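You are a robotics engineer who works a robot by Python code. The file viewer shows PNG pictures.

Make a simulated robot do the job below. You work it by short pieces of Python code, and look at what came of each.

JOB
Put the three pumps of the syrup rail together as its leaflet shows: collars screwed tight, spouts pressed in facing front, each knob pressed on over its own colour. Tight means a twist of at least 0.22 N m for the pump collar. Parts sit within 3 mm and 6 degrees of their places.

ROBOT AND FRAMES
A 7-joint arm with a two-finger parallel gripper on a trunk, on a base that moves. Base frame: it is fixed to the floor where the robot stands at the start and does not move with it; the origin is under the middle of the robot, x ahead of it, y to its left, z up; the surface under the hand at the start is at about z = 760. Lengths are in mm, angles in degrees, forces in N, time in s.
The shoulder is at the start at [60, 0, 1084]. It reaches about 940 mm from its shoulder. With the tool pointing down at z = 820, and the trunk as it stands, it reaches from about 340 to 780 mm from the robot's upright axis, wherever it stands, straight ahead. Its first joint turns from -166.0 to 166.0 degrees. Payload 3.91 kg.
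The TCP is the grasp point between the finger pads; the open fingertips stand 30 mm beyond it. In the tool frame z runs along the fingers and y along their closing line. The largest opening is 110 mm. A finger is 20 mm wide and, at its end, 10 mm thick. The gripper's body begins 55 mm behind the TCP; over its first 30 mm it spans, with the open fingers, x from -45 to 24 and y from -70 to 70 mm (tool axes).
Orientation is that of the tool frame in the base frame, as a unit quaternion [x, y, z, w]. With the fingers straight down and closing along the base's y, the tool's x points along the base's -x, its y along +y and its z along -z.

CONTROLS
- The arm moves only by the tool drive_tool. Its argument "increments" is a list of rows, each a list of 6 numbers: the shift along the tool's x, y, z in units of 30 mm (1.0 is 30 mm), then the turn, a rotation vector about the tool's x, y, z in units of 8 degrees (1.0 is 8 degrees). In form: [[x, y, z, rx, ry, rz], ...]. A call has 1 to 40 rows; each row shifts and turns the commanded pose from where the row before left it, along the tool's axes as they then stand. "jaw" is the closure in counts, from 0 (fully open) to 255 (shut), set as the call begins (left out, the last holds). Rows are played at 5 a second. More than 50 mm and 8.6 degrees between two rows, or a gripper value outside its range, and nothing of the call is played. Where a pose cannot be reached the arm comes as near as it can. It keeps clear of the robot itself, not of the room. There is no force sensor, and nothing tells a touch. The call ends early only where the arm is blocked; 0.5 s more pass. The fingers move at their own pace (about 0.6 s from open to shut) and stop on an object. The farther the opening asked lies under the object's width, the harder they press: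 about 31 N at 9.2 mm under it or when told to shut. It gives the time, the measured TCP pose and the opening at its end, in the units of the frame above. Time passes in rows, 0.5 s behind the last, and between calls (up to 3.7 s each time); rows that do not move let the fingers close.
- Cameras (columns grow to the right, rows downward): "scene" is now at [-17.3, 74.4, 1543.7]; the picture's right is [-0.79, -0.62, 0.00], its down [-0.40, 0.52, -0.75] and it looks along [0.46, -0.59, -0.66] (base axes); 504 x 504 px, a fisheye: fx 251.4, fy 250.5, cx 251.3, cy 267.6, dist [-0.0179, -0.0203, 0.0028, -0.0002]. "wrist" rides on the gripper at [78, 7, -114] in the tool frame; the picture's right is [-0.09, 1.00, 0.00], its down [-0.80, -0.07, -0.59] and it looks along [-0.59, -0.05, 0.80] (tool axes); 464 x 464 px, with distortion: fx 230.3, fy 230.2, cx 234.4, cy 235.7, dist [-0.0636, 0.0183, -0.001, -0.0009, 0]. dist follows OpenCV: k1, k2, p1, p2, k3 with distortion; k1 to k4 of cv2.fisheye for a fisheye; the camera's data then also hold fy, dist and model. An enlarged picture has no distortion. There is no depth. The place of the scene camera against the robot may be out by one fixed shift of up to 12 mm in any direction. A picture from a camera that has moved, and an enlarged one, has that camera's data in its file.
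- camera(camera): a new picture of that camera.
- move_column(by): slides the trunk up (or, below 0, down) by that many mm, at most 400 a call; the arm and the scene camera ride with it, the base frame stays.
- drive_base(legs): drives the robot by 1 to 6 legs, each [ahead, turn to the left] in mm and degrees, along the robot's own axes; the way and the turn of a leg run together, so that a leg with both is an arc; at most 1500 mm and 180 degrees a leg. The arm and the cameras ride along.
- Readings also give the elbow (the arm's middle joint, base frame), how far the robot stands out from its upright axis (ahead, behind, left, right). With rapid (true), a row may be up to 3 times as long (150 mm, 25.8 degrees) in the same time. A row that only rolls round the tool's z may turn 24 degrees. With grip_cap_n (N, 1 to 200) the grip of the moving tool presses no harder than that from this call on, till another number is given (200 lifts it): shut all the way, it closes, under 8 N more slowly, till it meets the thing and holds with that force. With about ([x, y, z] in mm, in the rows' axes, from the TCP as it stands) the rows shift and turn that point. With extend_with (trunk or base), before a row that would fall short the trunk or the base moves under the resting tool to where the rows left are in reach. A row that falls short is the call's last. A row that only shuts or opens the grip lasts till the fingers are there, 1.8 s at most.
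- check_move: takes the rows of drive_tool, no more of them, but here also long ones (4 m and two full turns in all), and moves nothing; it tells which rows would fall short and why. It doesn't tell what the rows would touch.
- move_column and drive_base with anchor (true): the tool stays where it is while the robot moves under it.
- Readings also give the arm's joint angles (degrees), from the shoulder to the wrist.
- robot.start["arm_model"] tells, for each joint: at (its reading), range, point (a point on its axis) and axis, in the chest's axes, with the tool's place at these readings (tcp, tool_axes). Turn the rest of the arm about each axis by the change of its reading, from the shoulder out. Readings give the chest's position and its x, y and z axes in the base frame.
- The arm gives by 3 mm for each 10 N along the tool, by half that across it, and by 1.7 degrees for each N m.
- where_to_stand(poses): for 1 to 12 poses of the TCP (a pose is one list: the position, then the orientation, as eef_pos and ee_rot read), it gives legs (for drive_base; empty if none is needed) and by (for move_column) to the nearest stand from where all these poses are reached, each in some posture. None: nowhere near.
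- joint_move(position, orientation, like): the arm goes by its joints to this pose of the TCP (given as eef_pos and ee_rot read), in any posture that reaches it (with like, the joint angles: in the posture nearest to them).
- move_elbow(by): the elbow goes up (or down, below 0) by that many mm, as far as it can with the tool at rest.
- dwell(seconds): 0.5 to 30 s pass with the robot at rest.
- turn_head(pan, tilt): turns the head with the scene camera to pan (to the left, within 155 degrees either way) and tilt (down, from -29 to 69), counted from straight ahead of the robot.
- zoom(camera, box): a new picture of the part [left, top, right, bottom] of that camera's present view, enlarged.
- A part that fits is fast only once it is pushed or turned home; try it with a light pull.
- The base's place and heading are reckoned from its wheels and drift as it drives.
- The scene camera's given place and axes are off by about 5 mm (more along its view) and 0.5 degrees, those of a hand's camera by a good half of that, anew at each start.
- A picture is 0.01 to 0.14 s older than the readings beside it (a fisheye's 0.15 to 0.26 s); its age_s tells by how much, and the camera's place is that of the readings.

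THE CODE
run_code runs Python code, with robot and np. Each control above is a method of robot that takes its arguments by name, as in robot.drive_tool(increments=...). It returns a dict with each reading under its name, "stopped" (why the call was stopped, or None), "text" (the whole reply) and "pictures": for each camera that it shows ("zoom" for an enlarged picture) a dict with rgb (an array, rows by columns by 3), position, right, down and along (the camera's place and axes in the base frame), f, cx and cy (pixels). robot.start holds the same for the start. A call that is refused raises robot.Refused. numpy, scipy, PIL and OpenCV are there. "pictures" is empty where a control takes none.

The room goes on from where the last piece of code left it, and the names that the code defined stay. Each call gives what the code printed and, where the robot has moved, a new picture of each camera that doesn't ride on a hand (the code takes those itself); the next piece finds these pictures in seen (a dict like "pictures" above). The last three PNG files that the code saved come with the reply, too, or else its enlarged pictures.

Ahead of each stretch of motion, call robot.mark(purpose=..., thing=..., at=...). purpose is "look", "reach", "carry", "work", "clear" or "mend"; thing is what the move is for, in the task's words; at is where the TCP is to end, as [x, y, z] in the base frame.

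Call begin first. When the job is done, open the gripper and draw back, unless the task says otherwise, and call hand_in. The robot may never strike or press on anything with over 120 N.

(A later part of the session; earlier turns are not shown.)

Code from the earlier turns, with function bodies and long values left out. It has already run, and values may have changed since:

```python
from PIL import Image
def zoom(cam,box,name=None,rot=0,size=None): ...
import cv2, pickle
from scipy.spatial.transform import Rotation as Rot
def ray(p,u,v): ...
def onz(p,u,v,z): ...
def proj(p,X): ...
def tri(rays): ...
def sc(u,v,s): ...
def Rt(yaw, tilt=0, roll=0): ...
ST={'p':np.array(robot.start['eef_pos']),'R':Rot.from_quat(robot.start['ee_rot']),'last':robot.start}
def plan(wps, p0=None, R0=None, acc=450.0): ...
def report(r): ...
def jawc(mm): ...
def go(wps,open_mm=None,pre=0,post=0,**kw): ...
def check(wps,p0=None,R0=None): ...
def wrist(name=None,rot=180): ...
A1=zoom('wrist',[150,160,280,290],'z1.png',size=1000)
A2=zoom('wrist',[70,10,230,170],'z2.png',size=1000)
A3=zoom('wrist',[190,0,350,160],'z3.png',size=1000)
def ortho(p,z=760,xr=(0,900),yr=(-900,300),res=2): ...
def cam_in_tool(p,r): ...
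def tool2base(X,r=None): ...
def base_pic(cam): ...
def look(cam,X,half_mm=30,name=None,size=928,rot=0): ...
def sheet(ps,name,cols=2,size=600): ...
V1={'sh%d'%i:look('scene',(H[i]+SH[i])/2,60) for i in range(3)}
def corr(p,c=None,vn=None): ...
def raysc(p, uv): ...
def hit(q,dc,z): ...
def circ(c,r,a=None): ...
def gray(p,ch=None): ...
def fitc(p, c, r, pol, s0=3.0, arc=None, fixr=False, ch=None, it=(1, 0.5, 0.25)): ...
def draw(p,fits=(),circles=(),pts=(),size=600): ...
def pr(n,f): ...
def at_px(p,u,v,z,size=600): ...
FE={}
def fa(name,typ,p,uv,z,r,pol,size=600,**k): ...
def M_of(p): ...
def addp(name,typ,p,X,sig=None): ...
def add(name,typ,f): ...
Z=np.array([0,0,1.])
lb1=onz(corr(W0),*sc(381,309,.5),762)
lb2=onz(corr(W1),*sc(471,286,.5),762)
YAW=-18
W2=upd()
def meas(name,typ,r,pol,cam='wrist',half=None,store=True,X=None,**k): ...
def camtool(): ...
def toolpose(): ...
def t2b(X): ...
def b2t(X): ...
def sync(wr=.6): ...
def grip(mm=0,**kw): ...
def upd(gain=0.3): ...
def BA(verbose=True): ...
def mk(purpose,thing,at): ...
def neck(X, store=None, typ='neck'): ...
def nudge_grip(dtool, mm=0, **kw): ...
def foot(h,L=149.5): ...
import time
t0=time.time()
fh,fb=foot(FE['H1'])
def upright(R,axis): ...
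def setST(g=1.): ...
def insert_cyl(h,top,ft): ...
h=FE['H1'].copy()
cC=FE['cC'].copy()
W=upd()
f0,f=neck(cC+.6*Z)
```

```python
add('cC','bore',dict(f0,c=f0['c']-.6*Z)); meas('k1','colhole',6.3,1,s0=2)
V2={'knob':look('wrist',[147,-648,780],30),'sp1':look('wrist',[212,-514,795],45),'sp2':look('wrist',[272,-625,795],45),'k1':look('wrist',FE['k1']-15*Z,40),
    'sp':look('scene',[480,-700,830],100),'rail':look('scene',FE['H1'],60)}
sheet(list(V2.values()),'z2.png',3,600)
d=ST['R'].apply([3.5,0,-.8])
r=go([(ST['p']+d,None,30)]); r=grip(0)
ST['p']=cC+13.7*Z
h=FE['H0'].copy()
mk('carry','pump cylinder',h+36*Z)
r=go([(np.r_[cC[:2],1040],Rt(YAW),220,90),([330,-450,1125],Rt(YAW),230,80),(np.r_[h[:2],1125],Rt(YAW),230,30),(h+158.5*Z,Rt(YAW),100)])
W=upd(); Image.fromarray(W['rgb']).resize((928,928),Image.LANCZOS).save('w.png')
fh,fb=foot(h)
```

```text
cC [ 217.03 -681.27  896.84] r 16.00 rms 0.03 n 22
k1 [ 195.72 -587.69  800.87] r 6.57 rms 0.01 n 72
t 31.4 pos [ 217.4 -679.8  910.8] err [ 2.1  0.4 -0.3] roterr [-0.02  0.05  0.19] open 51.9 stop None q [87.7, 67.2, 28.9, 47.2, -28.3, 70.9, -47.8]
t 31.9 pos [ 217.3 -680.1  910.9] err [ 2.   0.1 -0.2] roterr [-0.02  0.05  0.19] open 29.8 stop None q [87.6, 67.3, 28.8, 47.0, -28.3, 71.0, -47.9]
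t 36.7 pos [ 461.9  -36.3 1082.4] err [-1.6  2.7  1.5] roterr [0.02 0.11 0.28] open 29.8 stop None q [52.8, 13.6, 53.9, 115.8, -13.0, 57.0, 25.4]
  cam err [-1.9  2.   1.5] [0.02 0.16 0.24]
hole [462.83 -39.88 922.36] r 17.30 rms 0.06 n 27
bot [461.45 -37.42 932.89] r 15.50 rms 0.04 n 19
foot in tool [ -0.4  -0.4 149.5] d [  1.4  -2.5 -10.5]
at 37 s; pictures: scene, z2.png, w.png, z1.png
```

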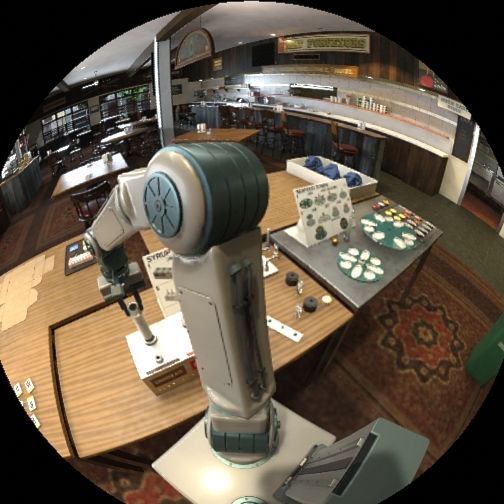

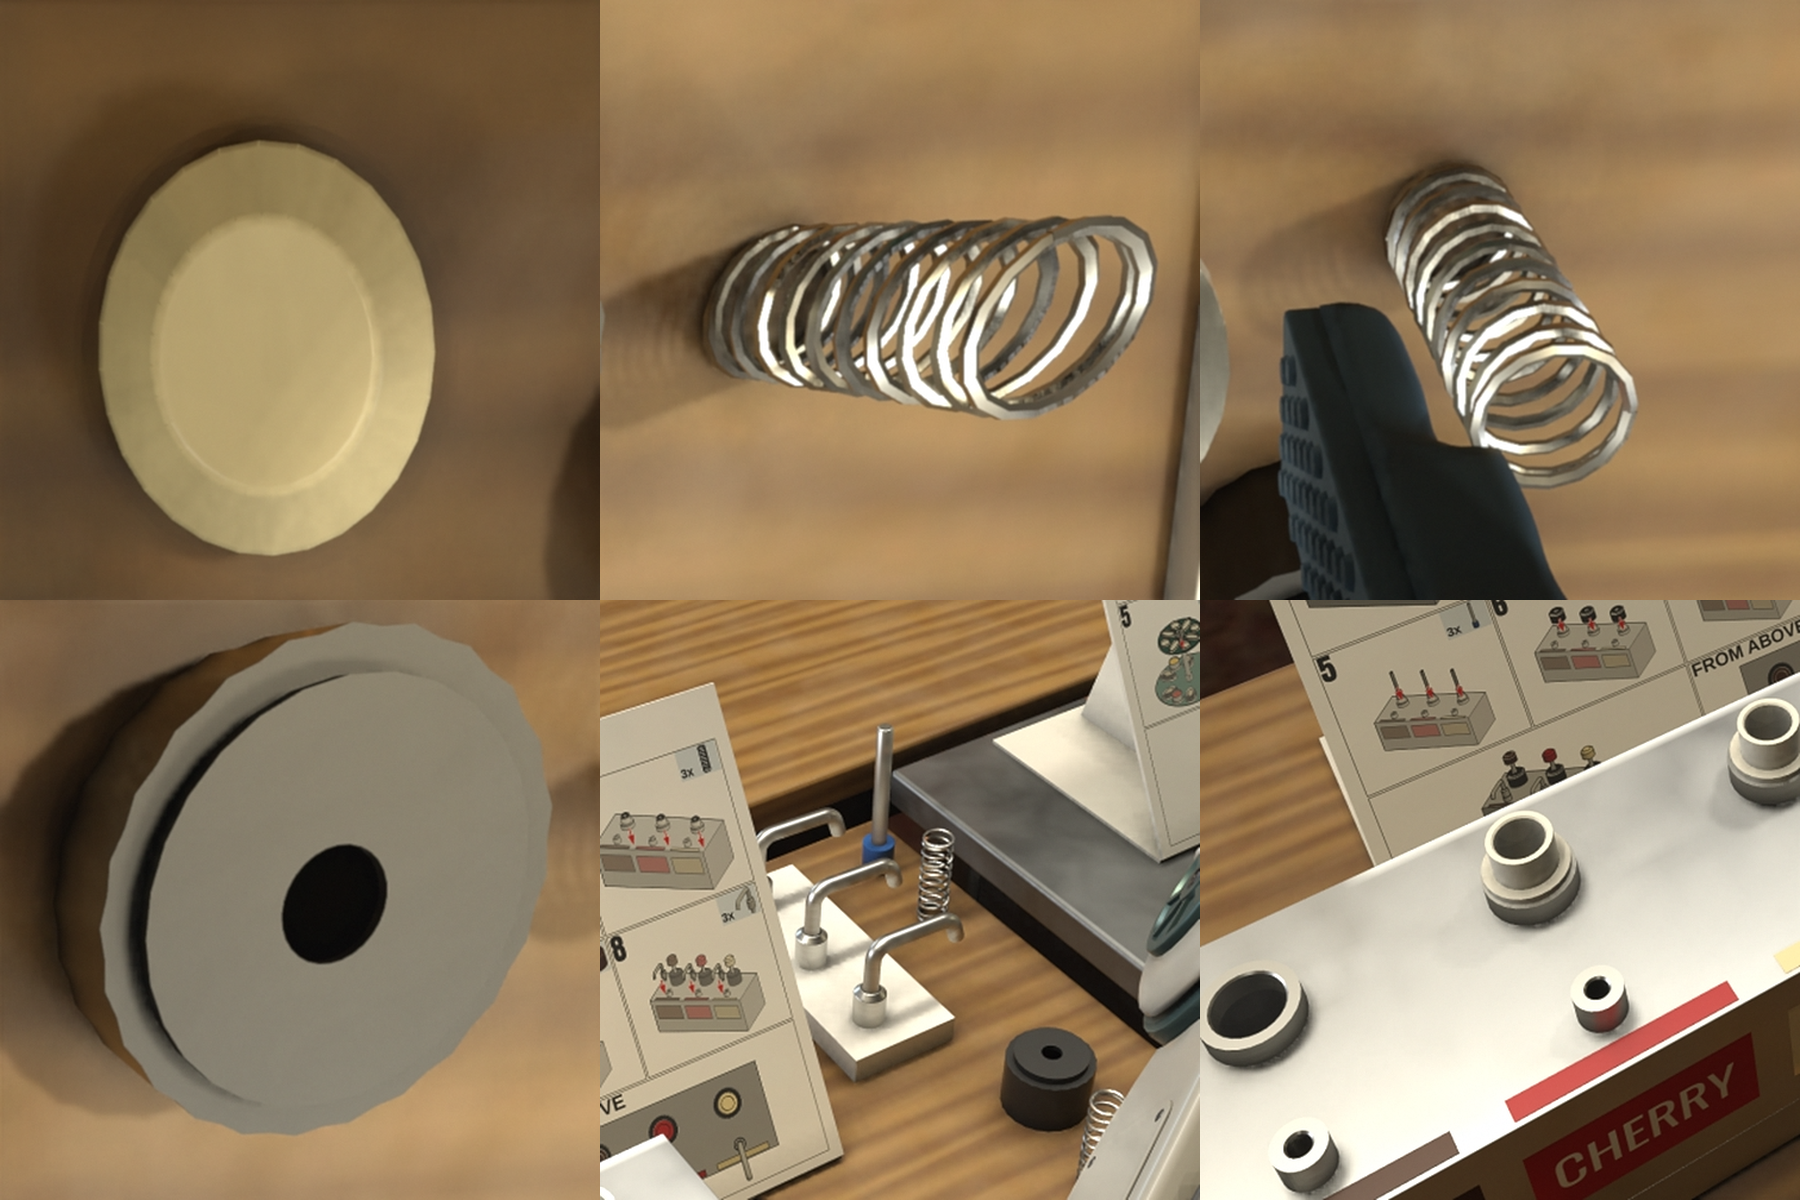

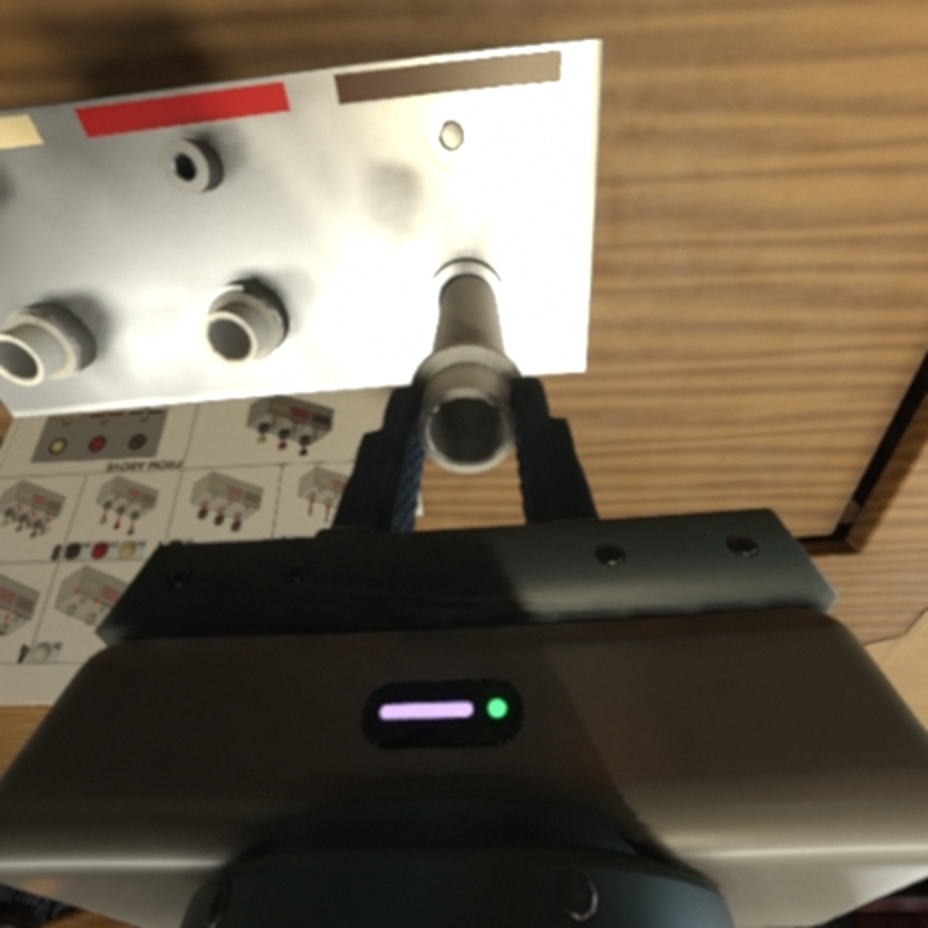

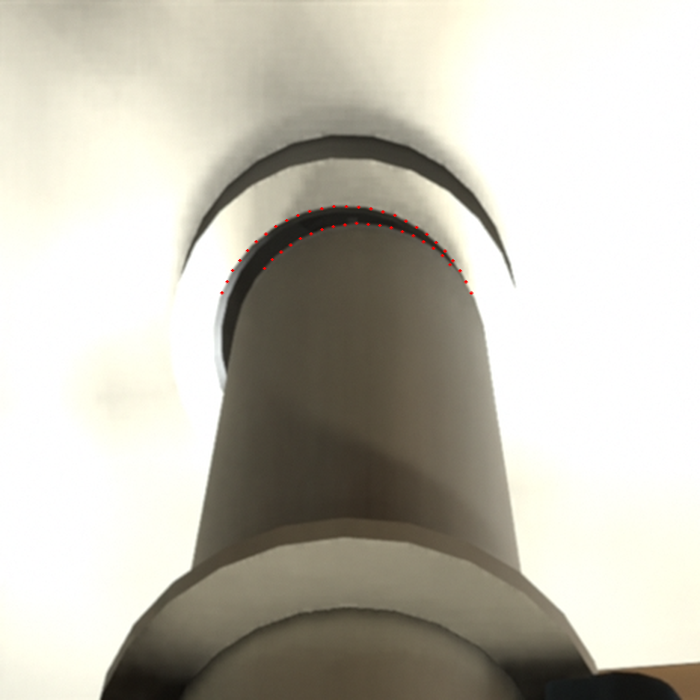

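```python
add('H0','hole',fh)
for n in('S0','S1'): meas(n,'small',6.2,1,s0=2)
ims=[]
for i in (1,2):
    X=FE['H%d'%i]+23*Z
    for p in (look('wrist',X,26),V2['rail']):
        f=fitc(p,X,13.2,1,2.0); 
        f=add('N%d'%i,'neck%d'%i,f); ims.append(draw(p,[f]))
BA(['H0','H1','H2','N1','N2']); sheet(ims,'z2.png',2,500)
f0,f=neck(t2b([0,0,14.3])); fh,fb=foot(FE['H0'])
```

```text
H0 [462.83 -39.88 922.36] r 17.30 rms 0.06 n 27
S0 [384.88 -14.68 926.38] r 6.21 rms 0.02 n 66
S1 [ 343.21 -143.15  926.38] r 6.22 rms 0.02 n 64
N1 [ 422.49 -168.57  945.36] r 12.33 rms 0.04 n 72
N1 [ 423.07 -168.09  945.36] r 12.32 rms 0.03 n 72
N2 [ 380.07 -298.06  945.36] r 12.30 rms 0.06 n 53
N2 [ 380.82 -297.02  945.36] r 12.34 rms 0.02 n 72
cal w [ 0.88 -0.59  1.03 -0.21 -0.22 -0.25] s [-0.12 -1.69  4.23 -0.13 -0.13 -0.54]
chi 0.34 worst [('S2', 'scene', 3.3, 1.0), ('H0', 'wrist', 0.0, 0.9), ('H2', 'wrist', 0.0, 0.8)]
H0 [463.33 -39.1  922.46] [0.8  0.51 1.13]
H1 [ 421.72 -167.37  922.46] [0.71 0.41 1.13]
H2 [ 379.83 -295.78  922.46] [0.64 0.42 1.13]
N1 [ 422.97 -168.05  944.76] [0.72 0.95 1.76]
N2 [ 380.44 -296.73  945.36] [0.66 1.12 1.52]
outer [ 463.    -37.02 1068.02] r 16.00 rms 0.03 n 22
bore [ 462.27  -36.69 1068.02] r 12.20 rms 0.03 n 24
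in tool [-1.1 -0.2 14.3] [-0.3 -0.2 14.3]
hole [463.34 -39.09 922.46] r 17.30 rms 0.05 n 26
bot [461.97 -36.68 932.82] r 15.50 rms 0.05 n 20
foot in tool [ -0.4  -0.3 149.5] d [  1.4  -2.4 -10.4]
at 37 s; pictures: z2.png, z1.png
```

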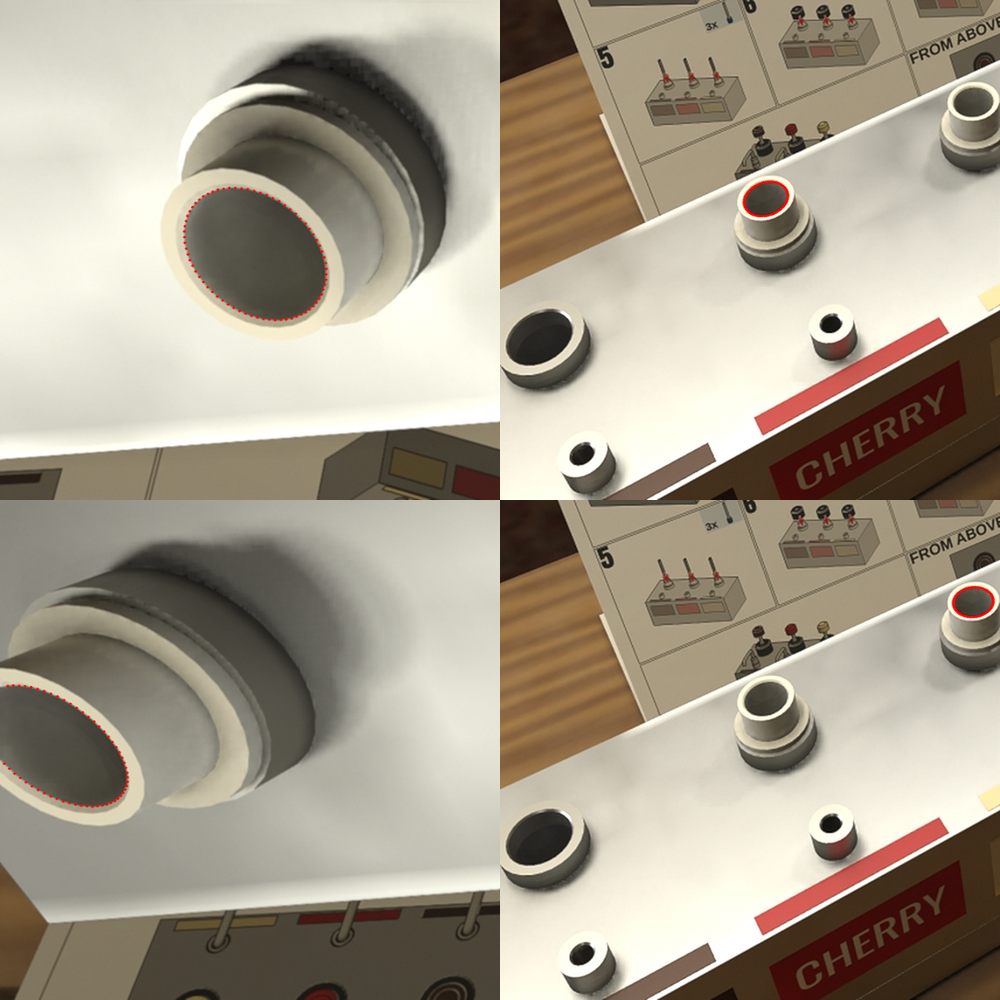

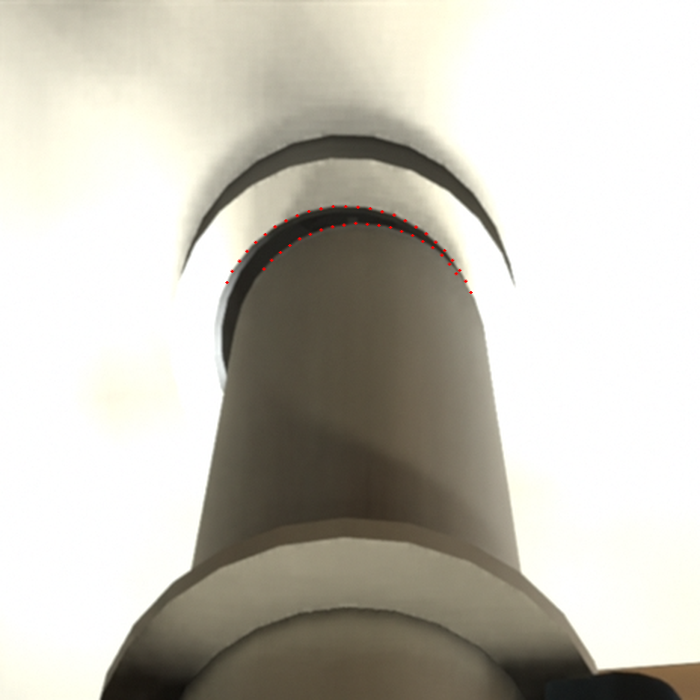

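```python
h=FE['H0'].copy()
r=insert_cyl(h+[-.3,.1,0],np.array([-.7,-.2,14.3]),np.array([-.4,-.3,149.5]))
W=upd(0)
PB=look('scene',[228,-431,770],80); PS=look('scene',[240,-570,790],80)
sheet([look('wrist',t2b([20,0,35]),8),look('scene',h,30)],'z1.png',2,600); sheet([PB,PS],'z2.png',2,900)
```

```text
t 38.8 pos [462.1 -39.6 959. ] err [-0.3 -1.   1.5] roterr [ 0.08 -0.11 -0.06] open 29.8 stop None q [42.2, 26.6, 43.4, 123.7, -28.8, 39.7, 39.0]
  cam err [ 1.2 -1.1  2.3] [ 0.07 -0.09 -0.03]
at 39 s; pictures: scene, z1.png, z2.png
```

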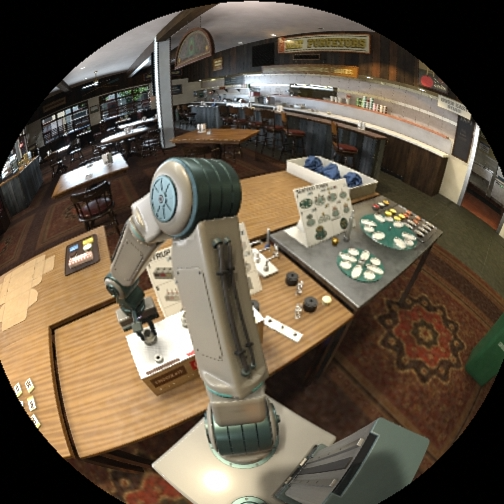

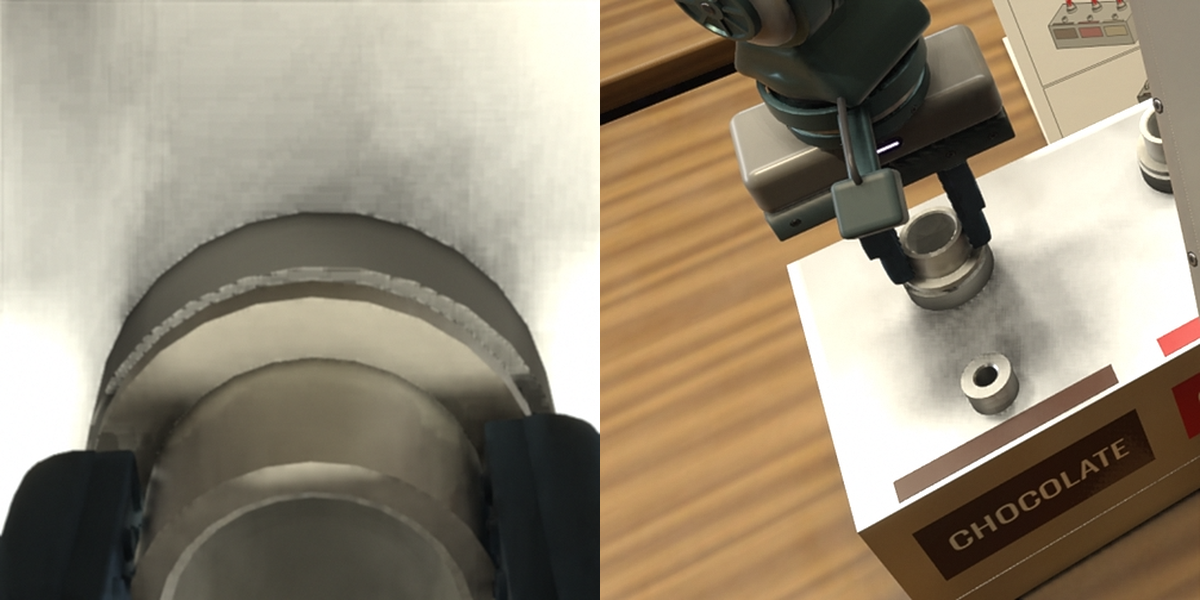

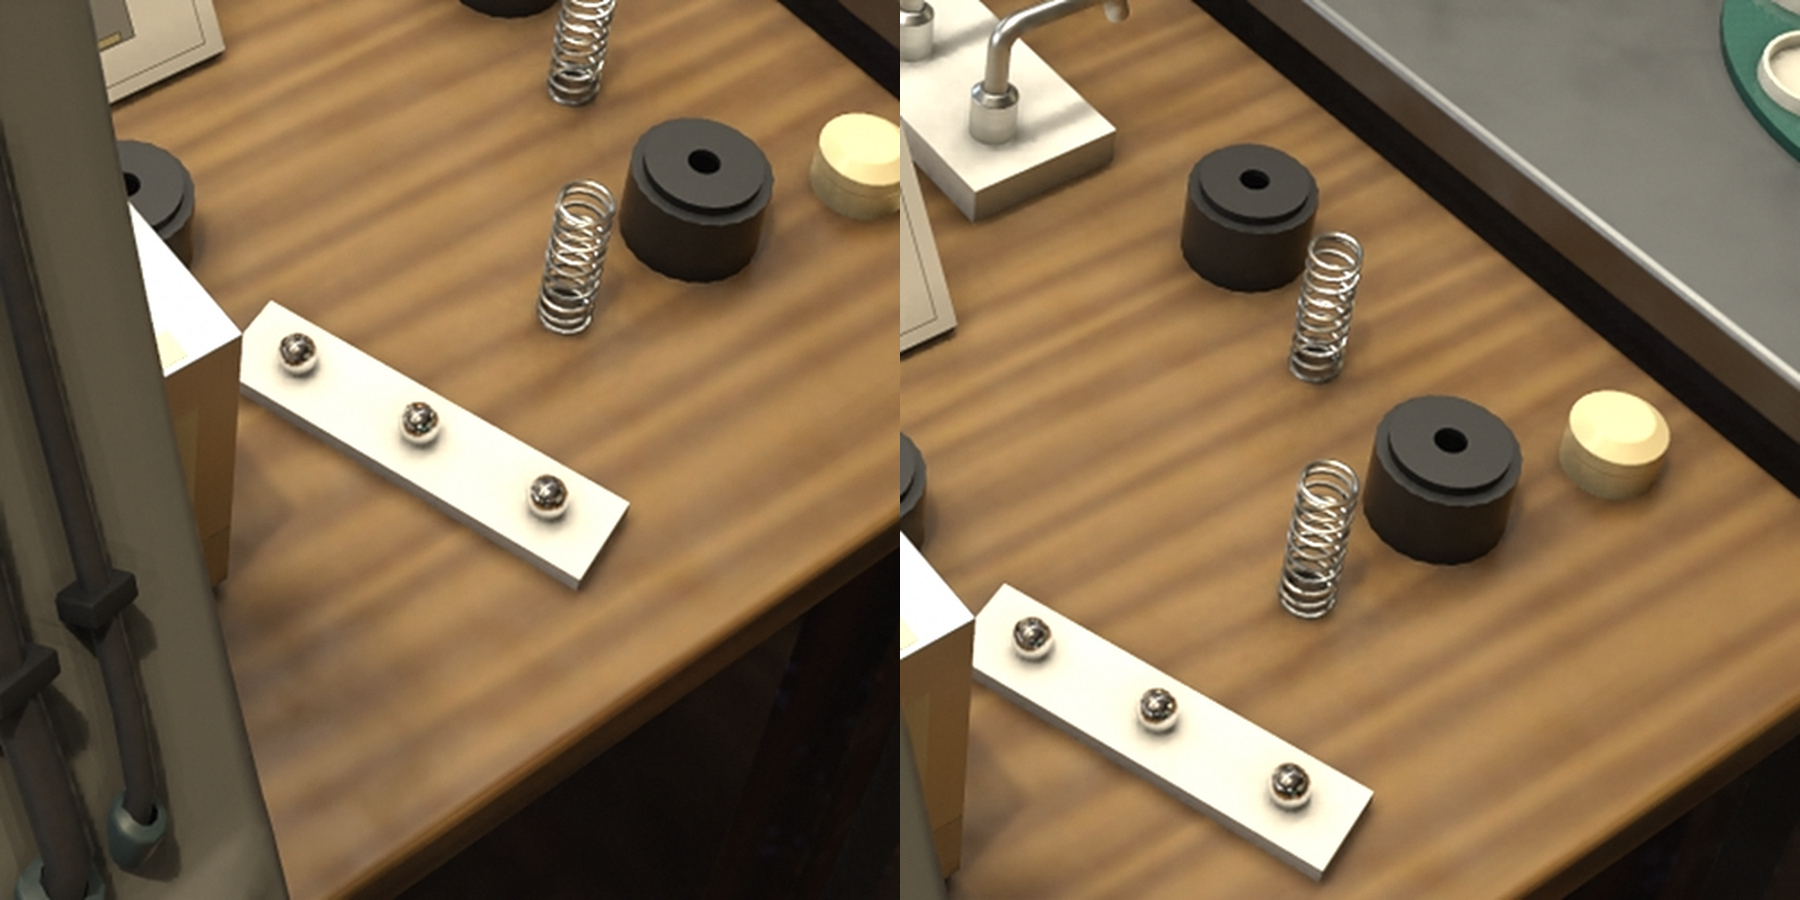

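```python
def R_(p,u,v,size): return ray(corr(p),*sc(u,v,p['rgb'].shape[0]/size))
def T(name,*obs):
    X,e=tri([R_(*o) for o in obs]); print(name,X,np.round(e,1),'wu',wu(X)); return X
ang=np.arctan2(*(FE['H2']-FE['H0'])[[1,0]]); U=np.array([np.cos(ang),np.sin(ang),0]); Wd=np.array([-U[1],U[0],0]); print(U,Wd,np.degrees(np.arctan2(Wd[1],Wd[0])))
wu=lambda X:np.array([X@Wd,X@U,X[2]])
b3=T('ball3',(PB,298,354,900),(A3,381,274,1000),(W2,553,48,928))
b2=T('ball2',(PB,420,423,900),(A3,262,57,1000))
b1=onz(corr(PB),*sc(548,496,504/900),b2[2]); print(b1,wu(b1))
print('ball r',np.linalg.norm(onz(corr(PB),*sc(527,496,.56),b2[2])-onz(corr(PB),*sc(569,496,.56),b2[2]))/2)
T('stripcorner',(PB,271,301,900),(A3,372,416,1000),(W2,532,125,928))
T('railBR',(V1['sh2'],363,117,600),(A3,835,666,1000),(W2,811,360,928))
T('railBRbottom',(A3,688,607,1000),(W2,674,265,928))
X=onz(corr(PB),*sc(241,334,.56),910); print('railFR',X,wu(X))
s1=T('spring1 top',(PB,588,201,900),(V2['sp1'],460,317,600),(A2,673,179,1000))
s2_=T('spring2 top',(PS,436,251,900),(V2['sp2'],352,416,600),(A2,549,671,1000))
s3=T('spring3 top',(V2['sp'],338,237,600),(A1,218,610,1000))
pl=T('plunger',(V2['sp'],280,240,600),(A1,318,674,1000))
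for n in('H0','H1','H2','S0','S1','S2','k1','k2','k3'): print(n,wu(FE[n]))
print(wu(lb1),wu(lb2))
```

```text
[-0.3 -1.   0. ] [ 1.  -0.3  0. ] -18.020009835065363
Traceback (most recent call last):
  File "code37", line 6, in <module>
    b3=T('ball3',(PB,298,354,900),(A3,381,274,1000),(W2,553,48,928))
  File "code37", line 3, in T
    X,e=tri([R_(*o) for o in obs]); print(name,X,np.round(e,1),'wu',wu(X)); return X
             ~~^^^^
  File "code37", line 1, in R_
    def R_(p,u,v,size): return ray(corr(p),*sc(u,v,p['rgb'].shape[0]/size))
                                   ~~~~^^^
  File "code12", line 5, in corr
    c=CAL[p['cam']] if c is None else c
          ~^^^^^^^
KeyError: 'cam'
at 39 s; pictures: none, as the robot has not moved
```

```python
W2['cam']='wrist'; W2['t']=5.4
b3=T('ball3',(PB,298,354,900),(A3,381,274,1000),(W2,553,48,928))
b2=T('ball2',(PB,420,423,900),(A3,262,57,1000))
b1=onz(corr(PB),*sc(548,496,504/900),b2[2]); print(b1,wu(b1))
print('ball r',np.linalg.norm(onz(corr(PB),*sc(527,496,.56),b2[2])-onz(corr(PB),*sc(569,496,.56),b2[2]))/2)
T('stripcorner',(PB,271,301,900),(A3,372,416,1000),(W2,532,125,928))
T('railBR',(V1['sh2'],363,117,600),(A3,835,666,1000),(W2,811,360,928))
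T('railBRbottom',(A3,688,607,1000),(W2,674,265,928))
X=onz(corr(PB),*sc(241,334,.56),910); print('railFR',X,wu(X))
s1=T('spring1 top',(PB,588,201,900),(V2['sp1'],460,317,600),(A2,673,179,1000))
s2_=T('spring2 top',(PS,436,251,900),(V2['sp2'],352,416,600),(A2,549,671,1000))
s3=T('spring3 top',(V2['sp'],338,237,600),(A1,218,610,1000))
pl=T('plunger',(V2['sp'],280,240,600),(A1,318,674,1000))
for n in('H0','H1','H2','S0','S1','S2','k1','k2','k3'): print(n,wu(FE[n]))
print(wu(lb1),wu(lb2))
```

```text
ball3 [ 281.5 -423.6  772.7] [0.3 0.5 0.3] wu [398.7 315.8 772.7]
ball2 [ 226.6 -426.2  773.3] [0.3 0.3] wu [347.3 335.2 773.3]
[ 171.7 -428.9  773.3] [296.  354.8 773.3]
ball r 7.7949144651208275
stripcorner [ 307.2 -442.4  766.4] [0.1 0.3 0.2] wu [429.  325.6 766.4]
railBR [ 408.1 -383.6  907.9] [0.9 0.4 0.6] wu [506.8 238.5 907.9]
railBRbottom [ 407.4 -383.9  765.8] [0.4 0.4] wu [506.2 239.  765.8]
railFR [ 247.4 -330.5  910. ] [337.5 237.7 910. ]
spring1 top [ 214.1 -516.3  828.4] [0.4 0.5 0.7] wu [363.3 424.8 828.4]
spring2 top [ 274.2 -624.7  828. ] [0.7 0.7 1.3] wu [454.1 509.2 828. ]
spring3 top [ 501.1 -780.5  829.7] [0.2 0.2] wu [718.  587.2 829.7]
plunger [ 562.  -799.4  788.7] [0.1 0.1] wu [781.8 586.3 788.7]
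H0 [ 452.7 -106.1  922.5]
H1 [452.8  28.7 922.5]
H2 [452.7 163.8 922.5]
S0 [ 370.8 -106.1  926.6]
S1 [370.8  28.7 926.6]
S2 [370.8 163.8 926.6]
k1 [368.5 497.5 800.6]
k2 [526.9 532.  800.6]
k3 [488.1 293.3 800.6]
[567.9 -27.6 762. ] [555.2 390.2 762. ]
at 39 s; pictures: none, as the robot has not moved
```

```python
pg=look('scene',t2b([20,0,-90]),130)
def box(x0,x1,y0,y1,z0,z1): return np.array([[x,y,z] for x in(x0,x1) for y in(y0,y1) for z in(z0,z1)])
def drawbox(im,p,B,col=(0,255,0)):
    k=im.shape[0]/p['rgb'].shape[0]; u=((proj(corr(p),B)+.5)*k-.5).round().astype(int)
    for i in range(8):
        for b in(1,2,4):
            if not i&b: cv2.line(im,tuple(int(x) for x in u[i]),tuple(int(x) for x in u[i|b]),col,1,cv2.LINE_AA)
im=draw(pg,size=1100)
drawbox(im,pg,t2b(box(-24,24,-70,70,-55,-75))); drawbox(im,pg,t2b(box(-35,35,-75,75,-80,-115)),(255,0,0)); drawbox(im,pg,t2b(box(68,105,-12,26,-112,-145)),(255,255,0))
Image.fromarray(im).save('z1.png')
for nm,b in (('b3',b3),('b2',b2),('b1',b1)):
    print(nm); check([(FE['H0']+100*Z,Rt(-18),220,30),(np.r_[b[:2],1000],Rt(65),220,30),(b+25.3*Z,Rt(65),150)])
```

```text
b3
21 every row is in reach
b2
21 every row is in reach
b1
21 every row is in reach
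at 39 s; pictures: scene, z1.png
```

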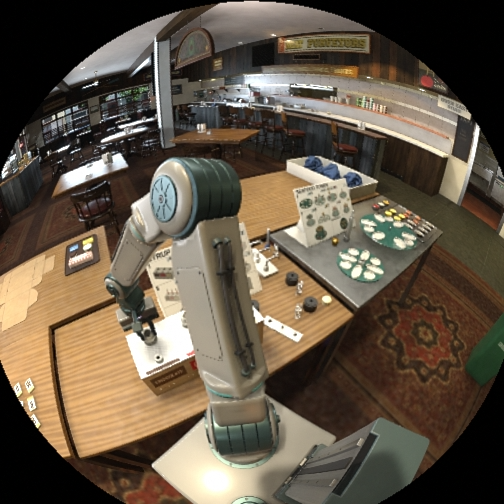

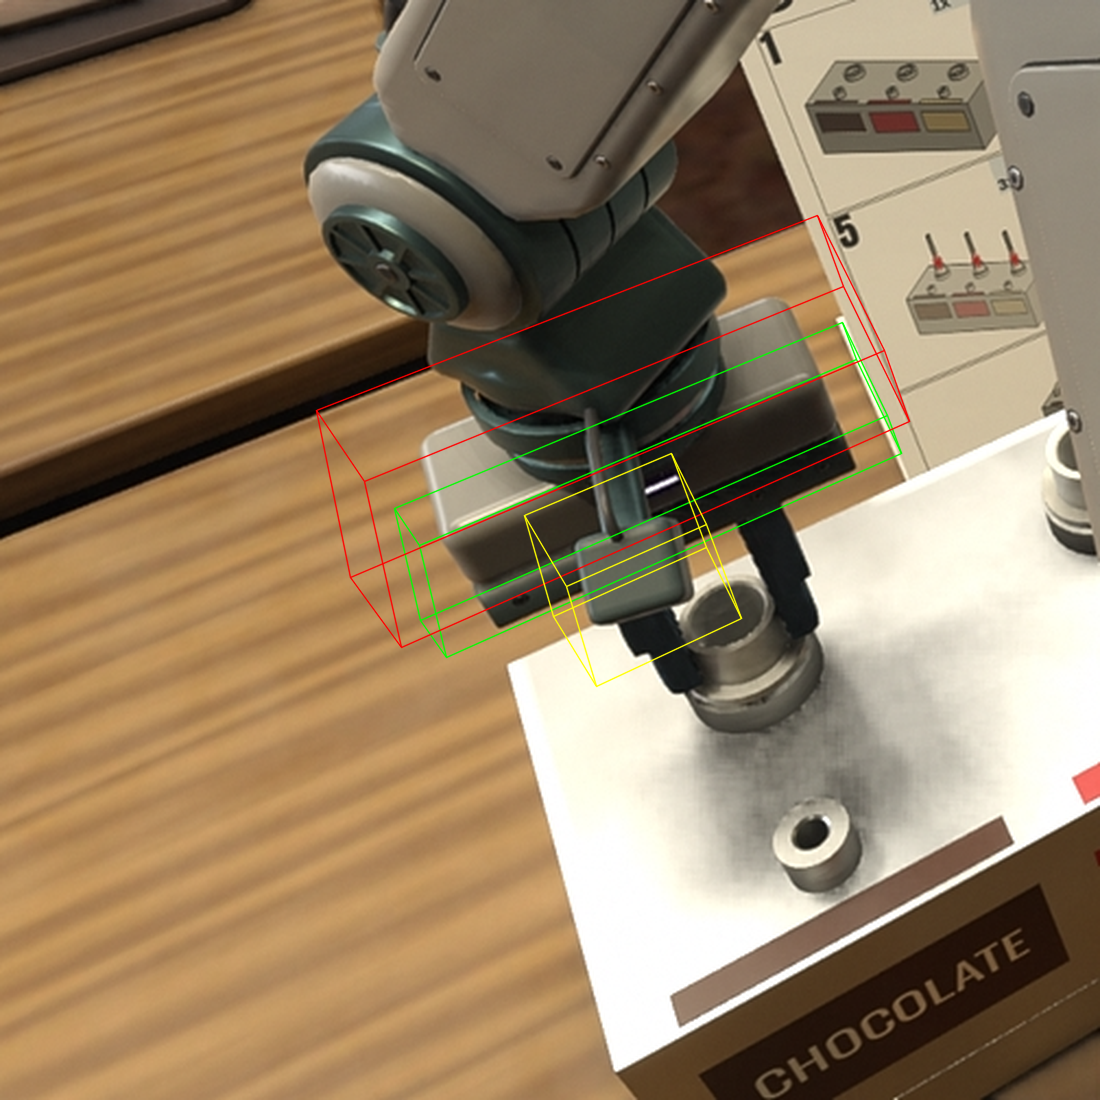

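```python
ST['p']=ST['p']+[.3,-.7,0.]
h=FE['H0'].copy(); b=b3.copy(); b[2]=773
mk('reach','ball',b+25*Z)
r=go([(h+95*Z,Rt(YAW),180,30),(np.r_[b[:2],1015]+8*U,Rt(YAW),230,45),(b+60*Z+3*U,Rt(YAW),200,5),(b+42*Z,Rt(YAW),80)],open_mm=46,pre=2)
W=upd(); Image.fromarray(W['rgb']).resize((928,928),Image.LANCZOS).save('w.png')
pb=look('wrist',b,14)
def sph(p,X,r):
    # outline of a sphere as seen from the camera
    o=corr(p)['position']; d=X-o; L=np.linalg.norm(d); d=d/L; e1=np.cross(d,Z); e1/=np.linalg.norm(e1); e2=np.cross(d,e1); a=np.linspace(0,2*np.pi,37)
    return X-d*r*r/L+r*np.sqrt(1-r*r/L/L)*(np.outer(np.cos(a),e1)+np.outer(np.sin(a),e2))
Image.fromarray(draw(pb,pts=sph(pb,b,7.8),size=800)).save('z1.png')
```

```text
t 43.4 pos [ 279.7 -422.9  813.7] err [-1.8  0.7 -1.3] roterr [-0.05 -0.34  0.05] open 46.7 stop None q [82.2, 49.1, 24.8, 110.0, -39.5, 29.5, -11.8]
  cam err [-1.   0.3 -1.6] [ 0.11 -0.33  0.02]
at 43 s; pictures: scene, w.png, z1.png
```

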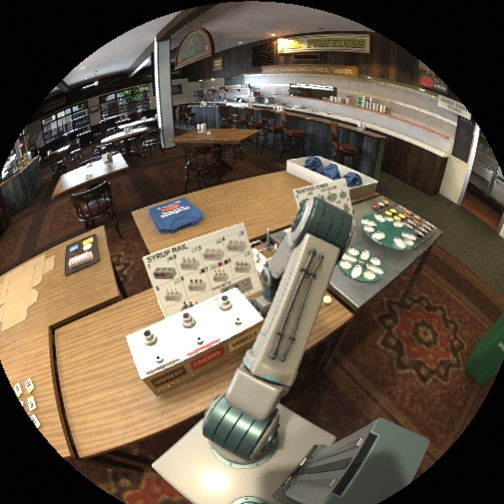

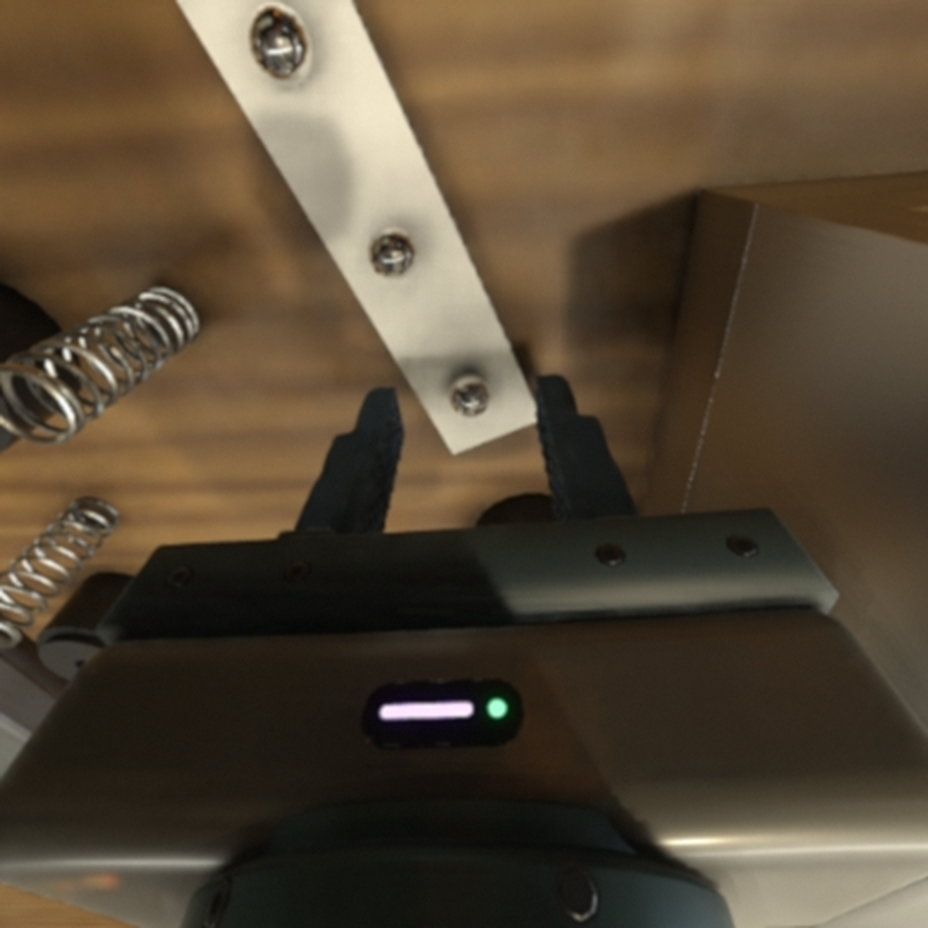

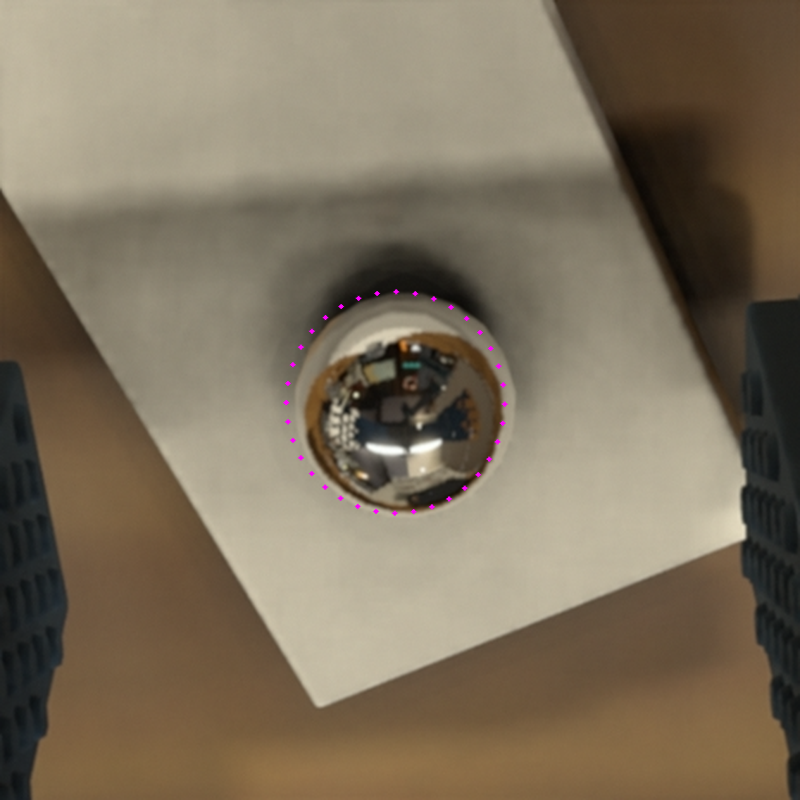

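```python
cn=T('stripcorner',(PB,271,301,900),(A3,372,416,1000),(W2,532,125,928),(pb,320,707,800))
bb=T('ball3',(PB,298,354,900),(A3,381,274,1000),(pb,405,405,800))
V3={'b2':look('wrist',b2,14),'b1':look('wrist',b1,14),'s1':look('wrist',s1-30*Z,45)}
bm=at_px(pb,405,405,773,800); print(bm,b2t(bm),toolpose()[0],ST['p'])
sheet([draw(V3['b2'],pts=sph(V3['b2'],b2,7.9)),draw(V3['b1'],pts=sph(V3['b1'],b1,7.9)),V3['s1']],'z2.png',3)
setST()
r=go([(bm+25.5*Z,Rt(YAW),50)],open_mm=32)
r=grip(0)
W=upd(0); look('wrist',t2b([0,0,26]),14,'z1.png',size=700);
```

```text
stripcorner [ 307.3 -442.1  766.4] [0.3 0.1 0.5 0.7] wu [429.  325.4 766.4]
ball3 [ 281.5 -423.2  773.5] [0.5 0.2 0.3] wu [398.6 315.4 773.5]
[ 281.9 -423.1  773. ] [-1.1  0.6 40.4] [ 280.5 -423.4  813.4] [ 281.1 -423.5  814.6]
t 44.2 pos [ 279.7 -423.9  797.7] err [-2.2 -0.8 -0.8] roterr [-0.23  0.04  0.17] open 31.7 stop None q [80.5, 50.7, 22.9, 109.5, -40.5, 28.0, -10.5]
t 44.8 pos [ 280.1 -423.7  797.8] err [-1.8 -0.6 -0.7] roterr [-0.23  0.04  0.17] open 14.3 stop None q [80.5, 50.7, 22.9, 109.5, -40.5, 28.0, -10.5]
  cam err [-0.8 -0.3  0.8] [-0.28  0.05 -0.  ]
at 45 s; pictures: scene, z2.png, z1.png
```

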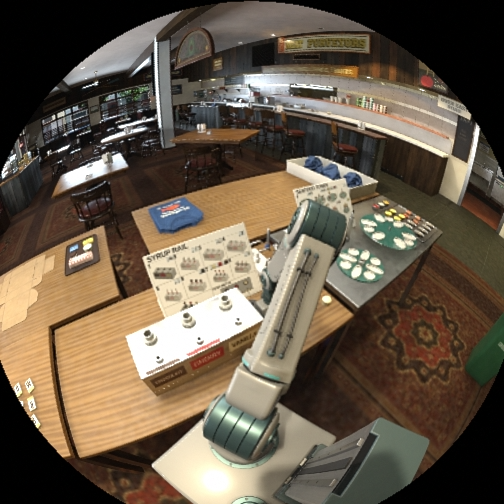

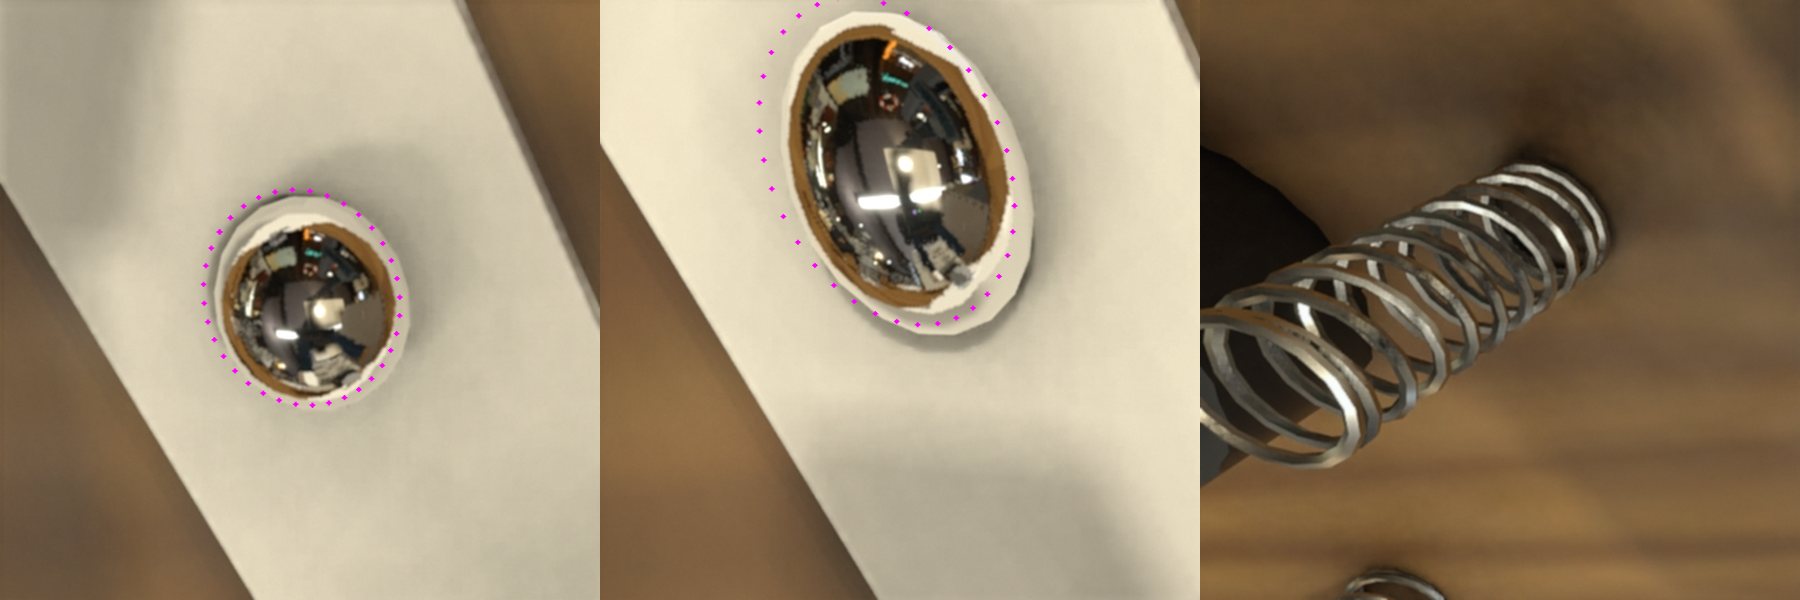

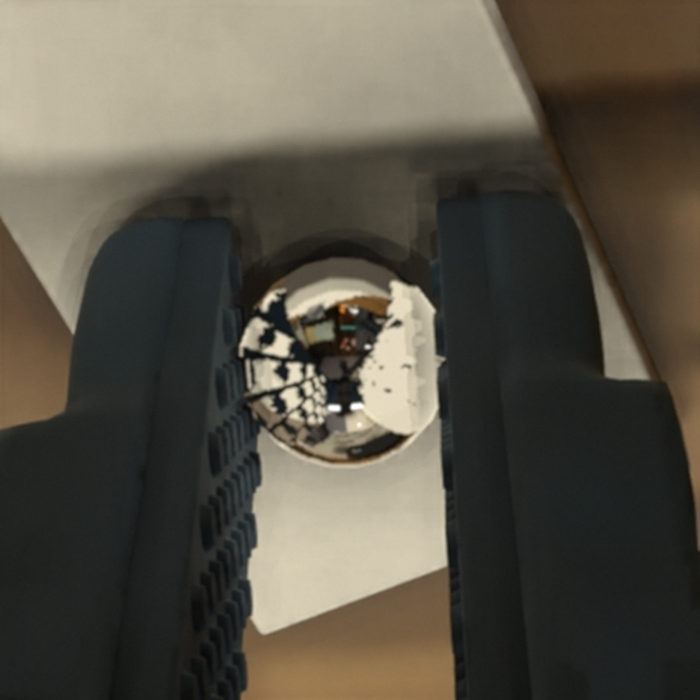

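```python
pq=look('wrist',t2b([0,0,26]),14)
p_,R_t=toolpose(); o,d=R_(pq,340,361,700); o=b2t(o); d=R_t.inv().apply(d); bt=o+d*(25.3-o[2])/d[2]; print('ball in tool',bt)
ST['p']=ST['p']+[-1,-.3,0]
n=FE['N2'].copy(); n[2]=945.7
mk('carry','ball',n+33*Z)
r=go([(np.r_[ST['p'][:2],1015]+3*U,Rt(YAW),220,45),(np.r_[n[:2],1015],Rt(YAW),200,25),(n+33*Z-Rt(YAW).apply([bt[0],0,0]),Rt(YAW),80)])
W=upd(); pq=look('wrist',n,24)
Image.fromarray(draw(pq,circles=[(n,16),(n,13.2)],pts=sph(pq,t2b(bt),7.9),size=800)).save('z1.png'); print(t2b(bt)-n)
```

```text
ball in tool [-0.7 -0.4 25.3]
t 47.7 pos [ 380.  -296.2  977.5] err [ 0.2  0.3 -1.2] roterr [-0.11  0.02  0.17] open 14.3 stop None q [76.2, 27.6, 41.1, 116.8, -26.0, 44.7, -1.4]
  cam err [ 1.6 -0.1 -1.5] [-0.15  0.09  0.03]
[ 1.4 -0.5  6.2]
at 48 s; pictures: scene, z1.png
```

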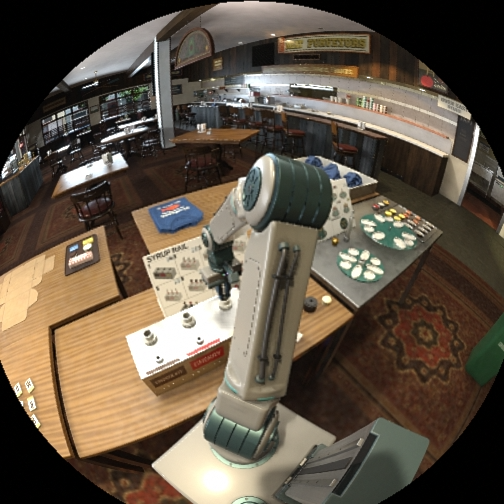

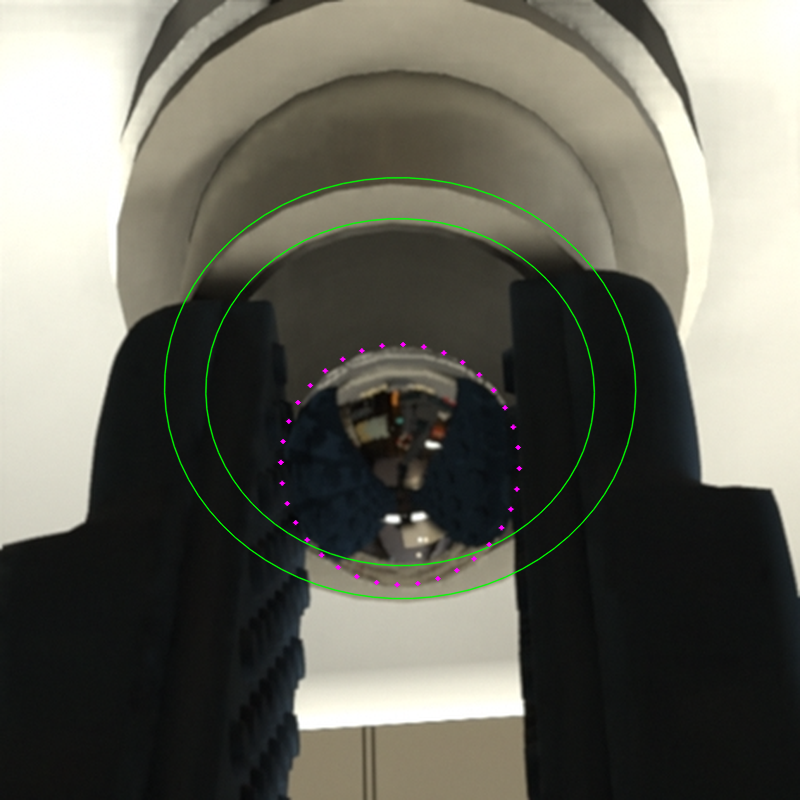

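```python
b2=at_px(V3['b2'],311,303,773.3)+[0,-.3,0]; b1=at_px(V3['b1'],306,165,773.3)+[0,-.3,0]; print(b2,b1)
r=grip(30); pq=look('wrist',n,24)
b=b2; mk('reach','ball',b+25.3*Z)
r=go([(n+65*Z,Rt(YAW),150,20),(np.r_[b[:2],1005],Rt(YAW),220,45),(b+50*Z,Rt(YAW),200,5),(b+25.8*Z,Rt(YAW),60)],open_mm=32)
W=upd(); pb=look('wrist',b,14); print(toolpose()[0]-b)
sheet([pq,draw(pb,pts=sph(pb,b,7.9))],'z1.png')
```

```text
[ 227.1 -425.9  773.3] [ 172.  -428.1  773.3]
t 48.3 pos [ 379.9 -296.2  977.4] err [-0.1  0.3 -0.9] roterr [-0.19  0.02 -0.09] open 30.1 stop None q [76.3, 27.6, 41.1, 116.9, -26.0, 44.6, -1.4]
t 51.6 pos [ 227.1 -425.2  799.2] err [0.  0.7 0.1] roterr [-0.23  0.04  0.05] open 32.2 stop None q [86.3, 48.8, 22.1, 113.6, -41.4, 25.5, -14.8]
  cam err [ 2.2 -0.1  1.1] [-0.23  0.06  0.13]
[ 2.2 -0.1 26.9]
at 52 s; pictures: scene, z1.png
```

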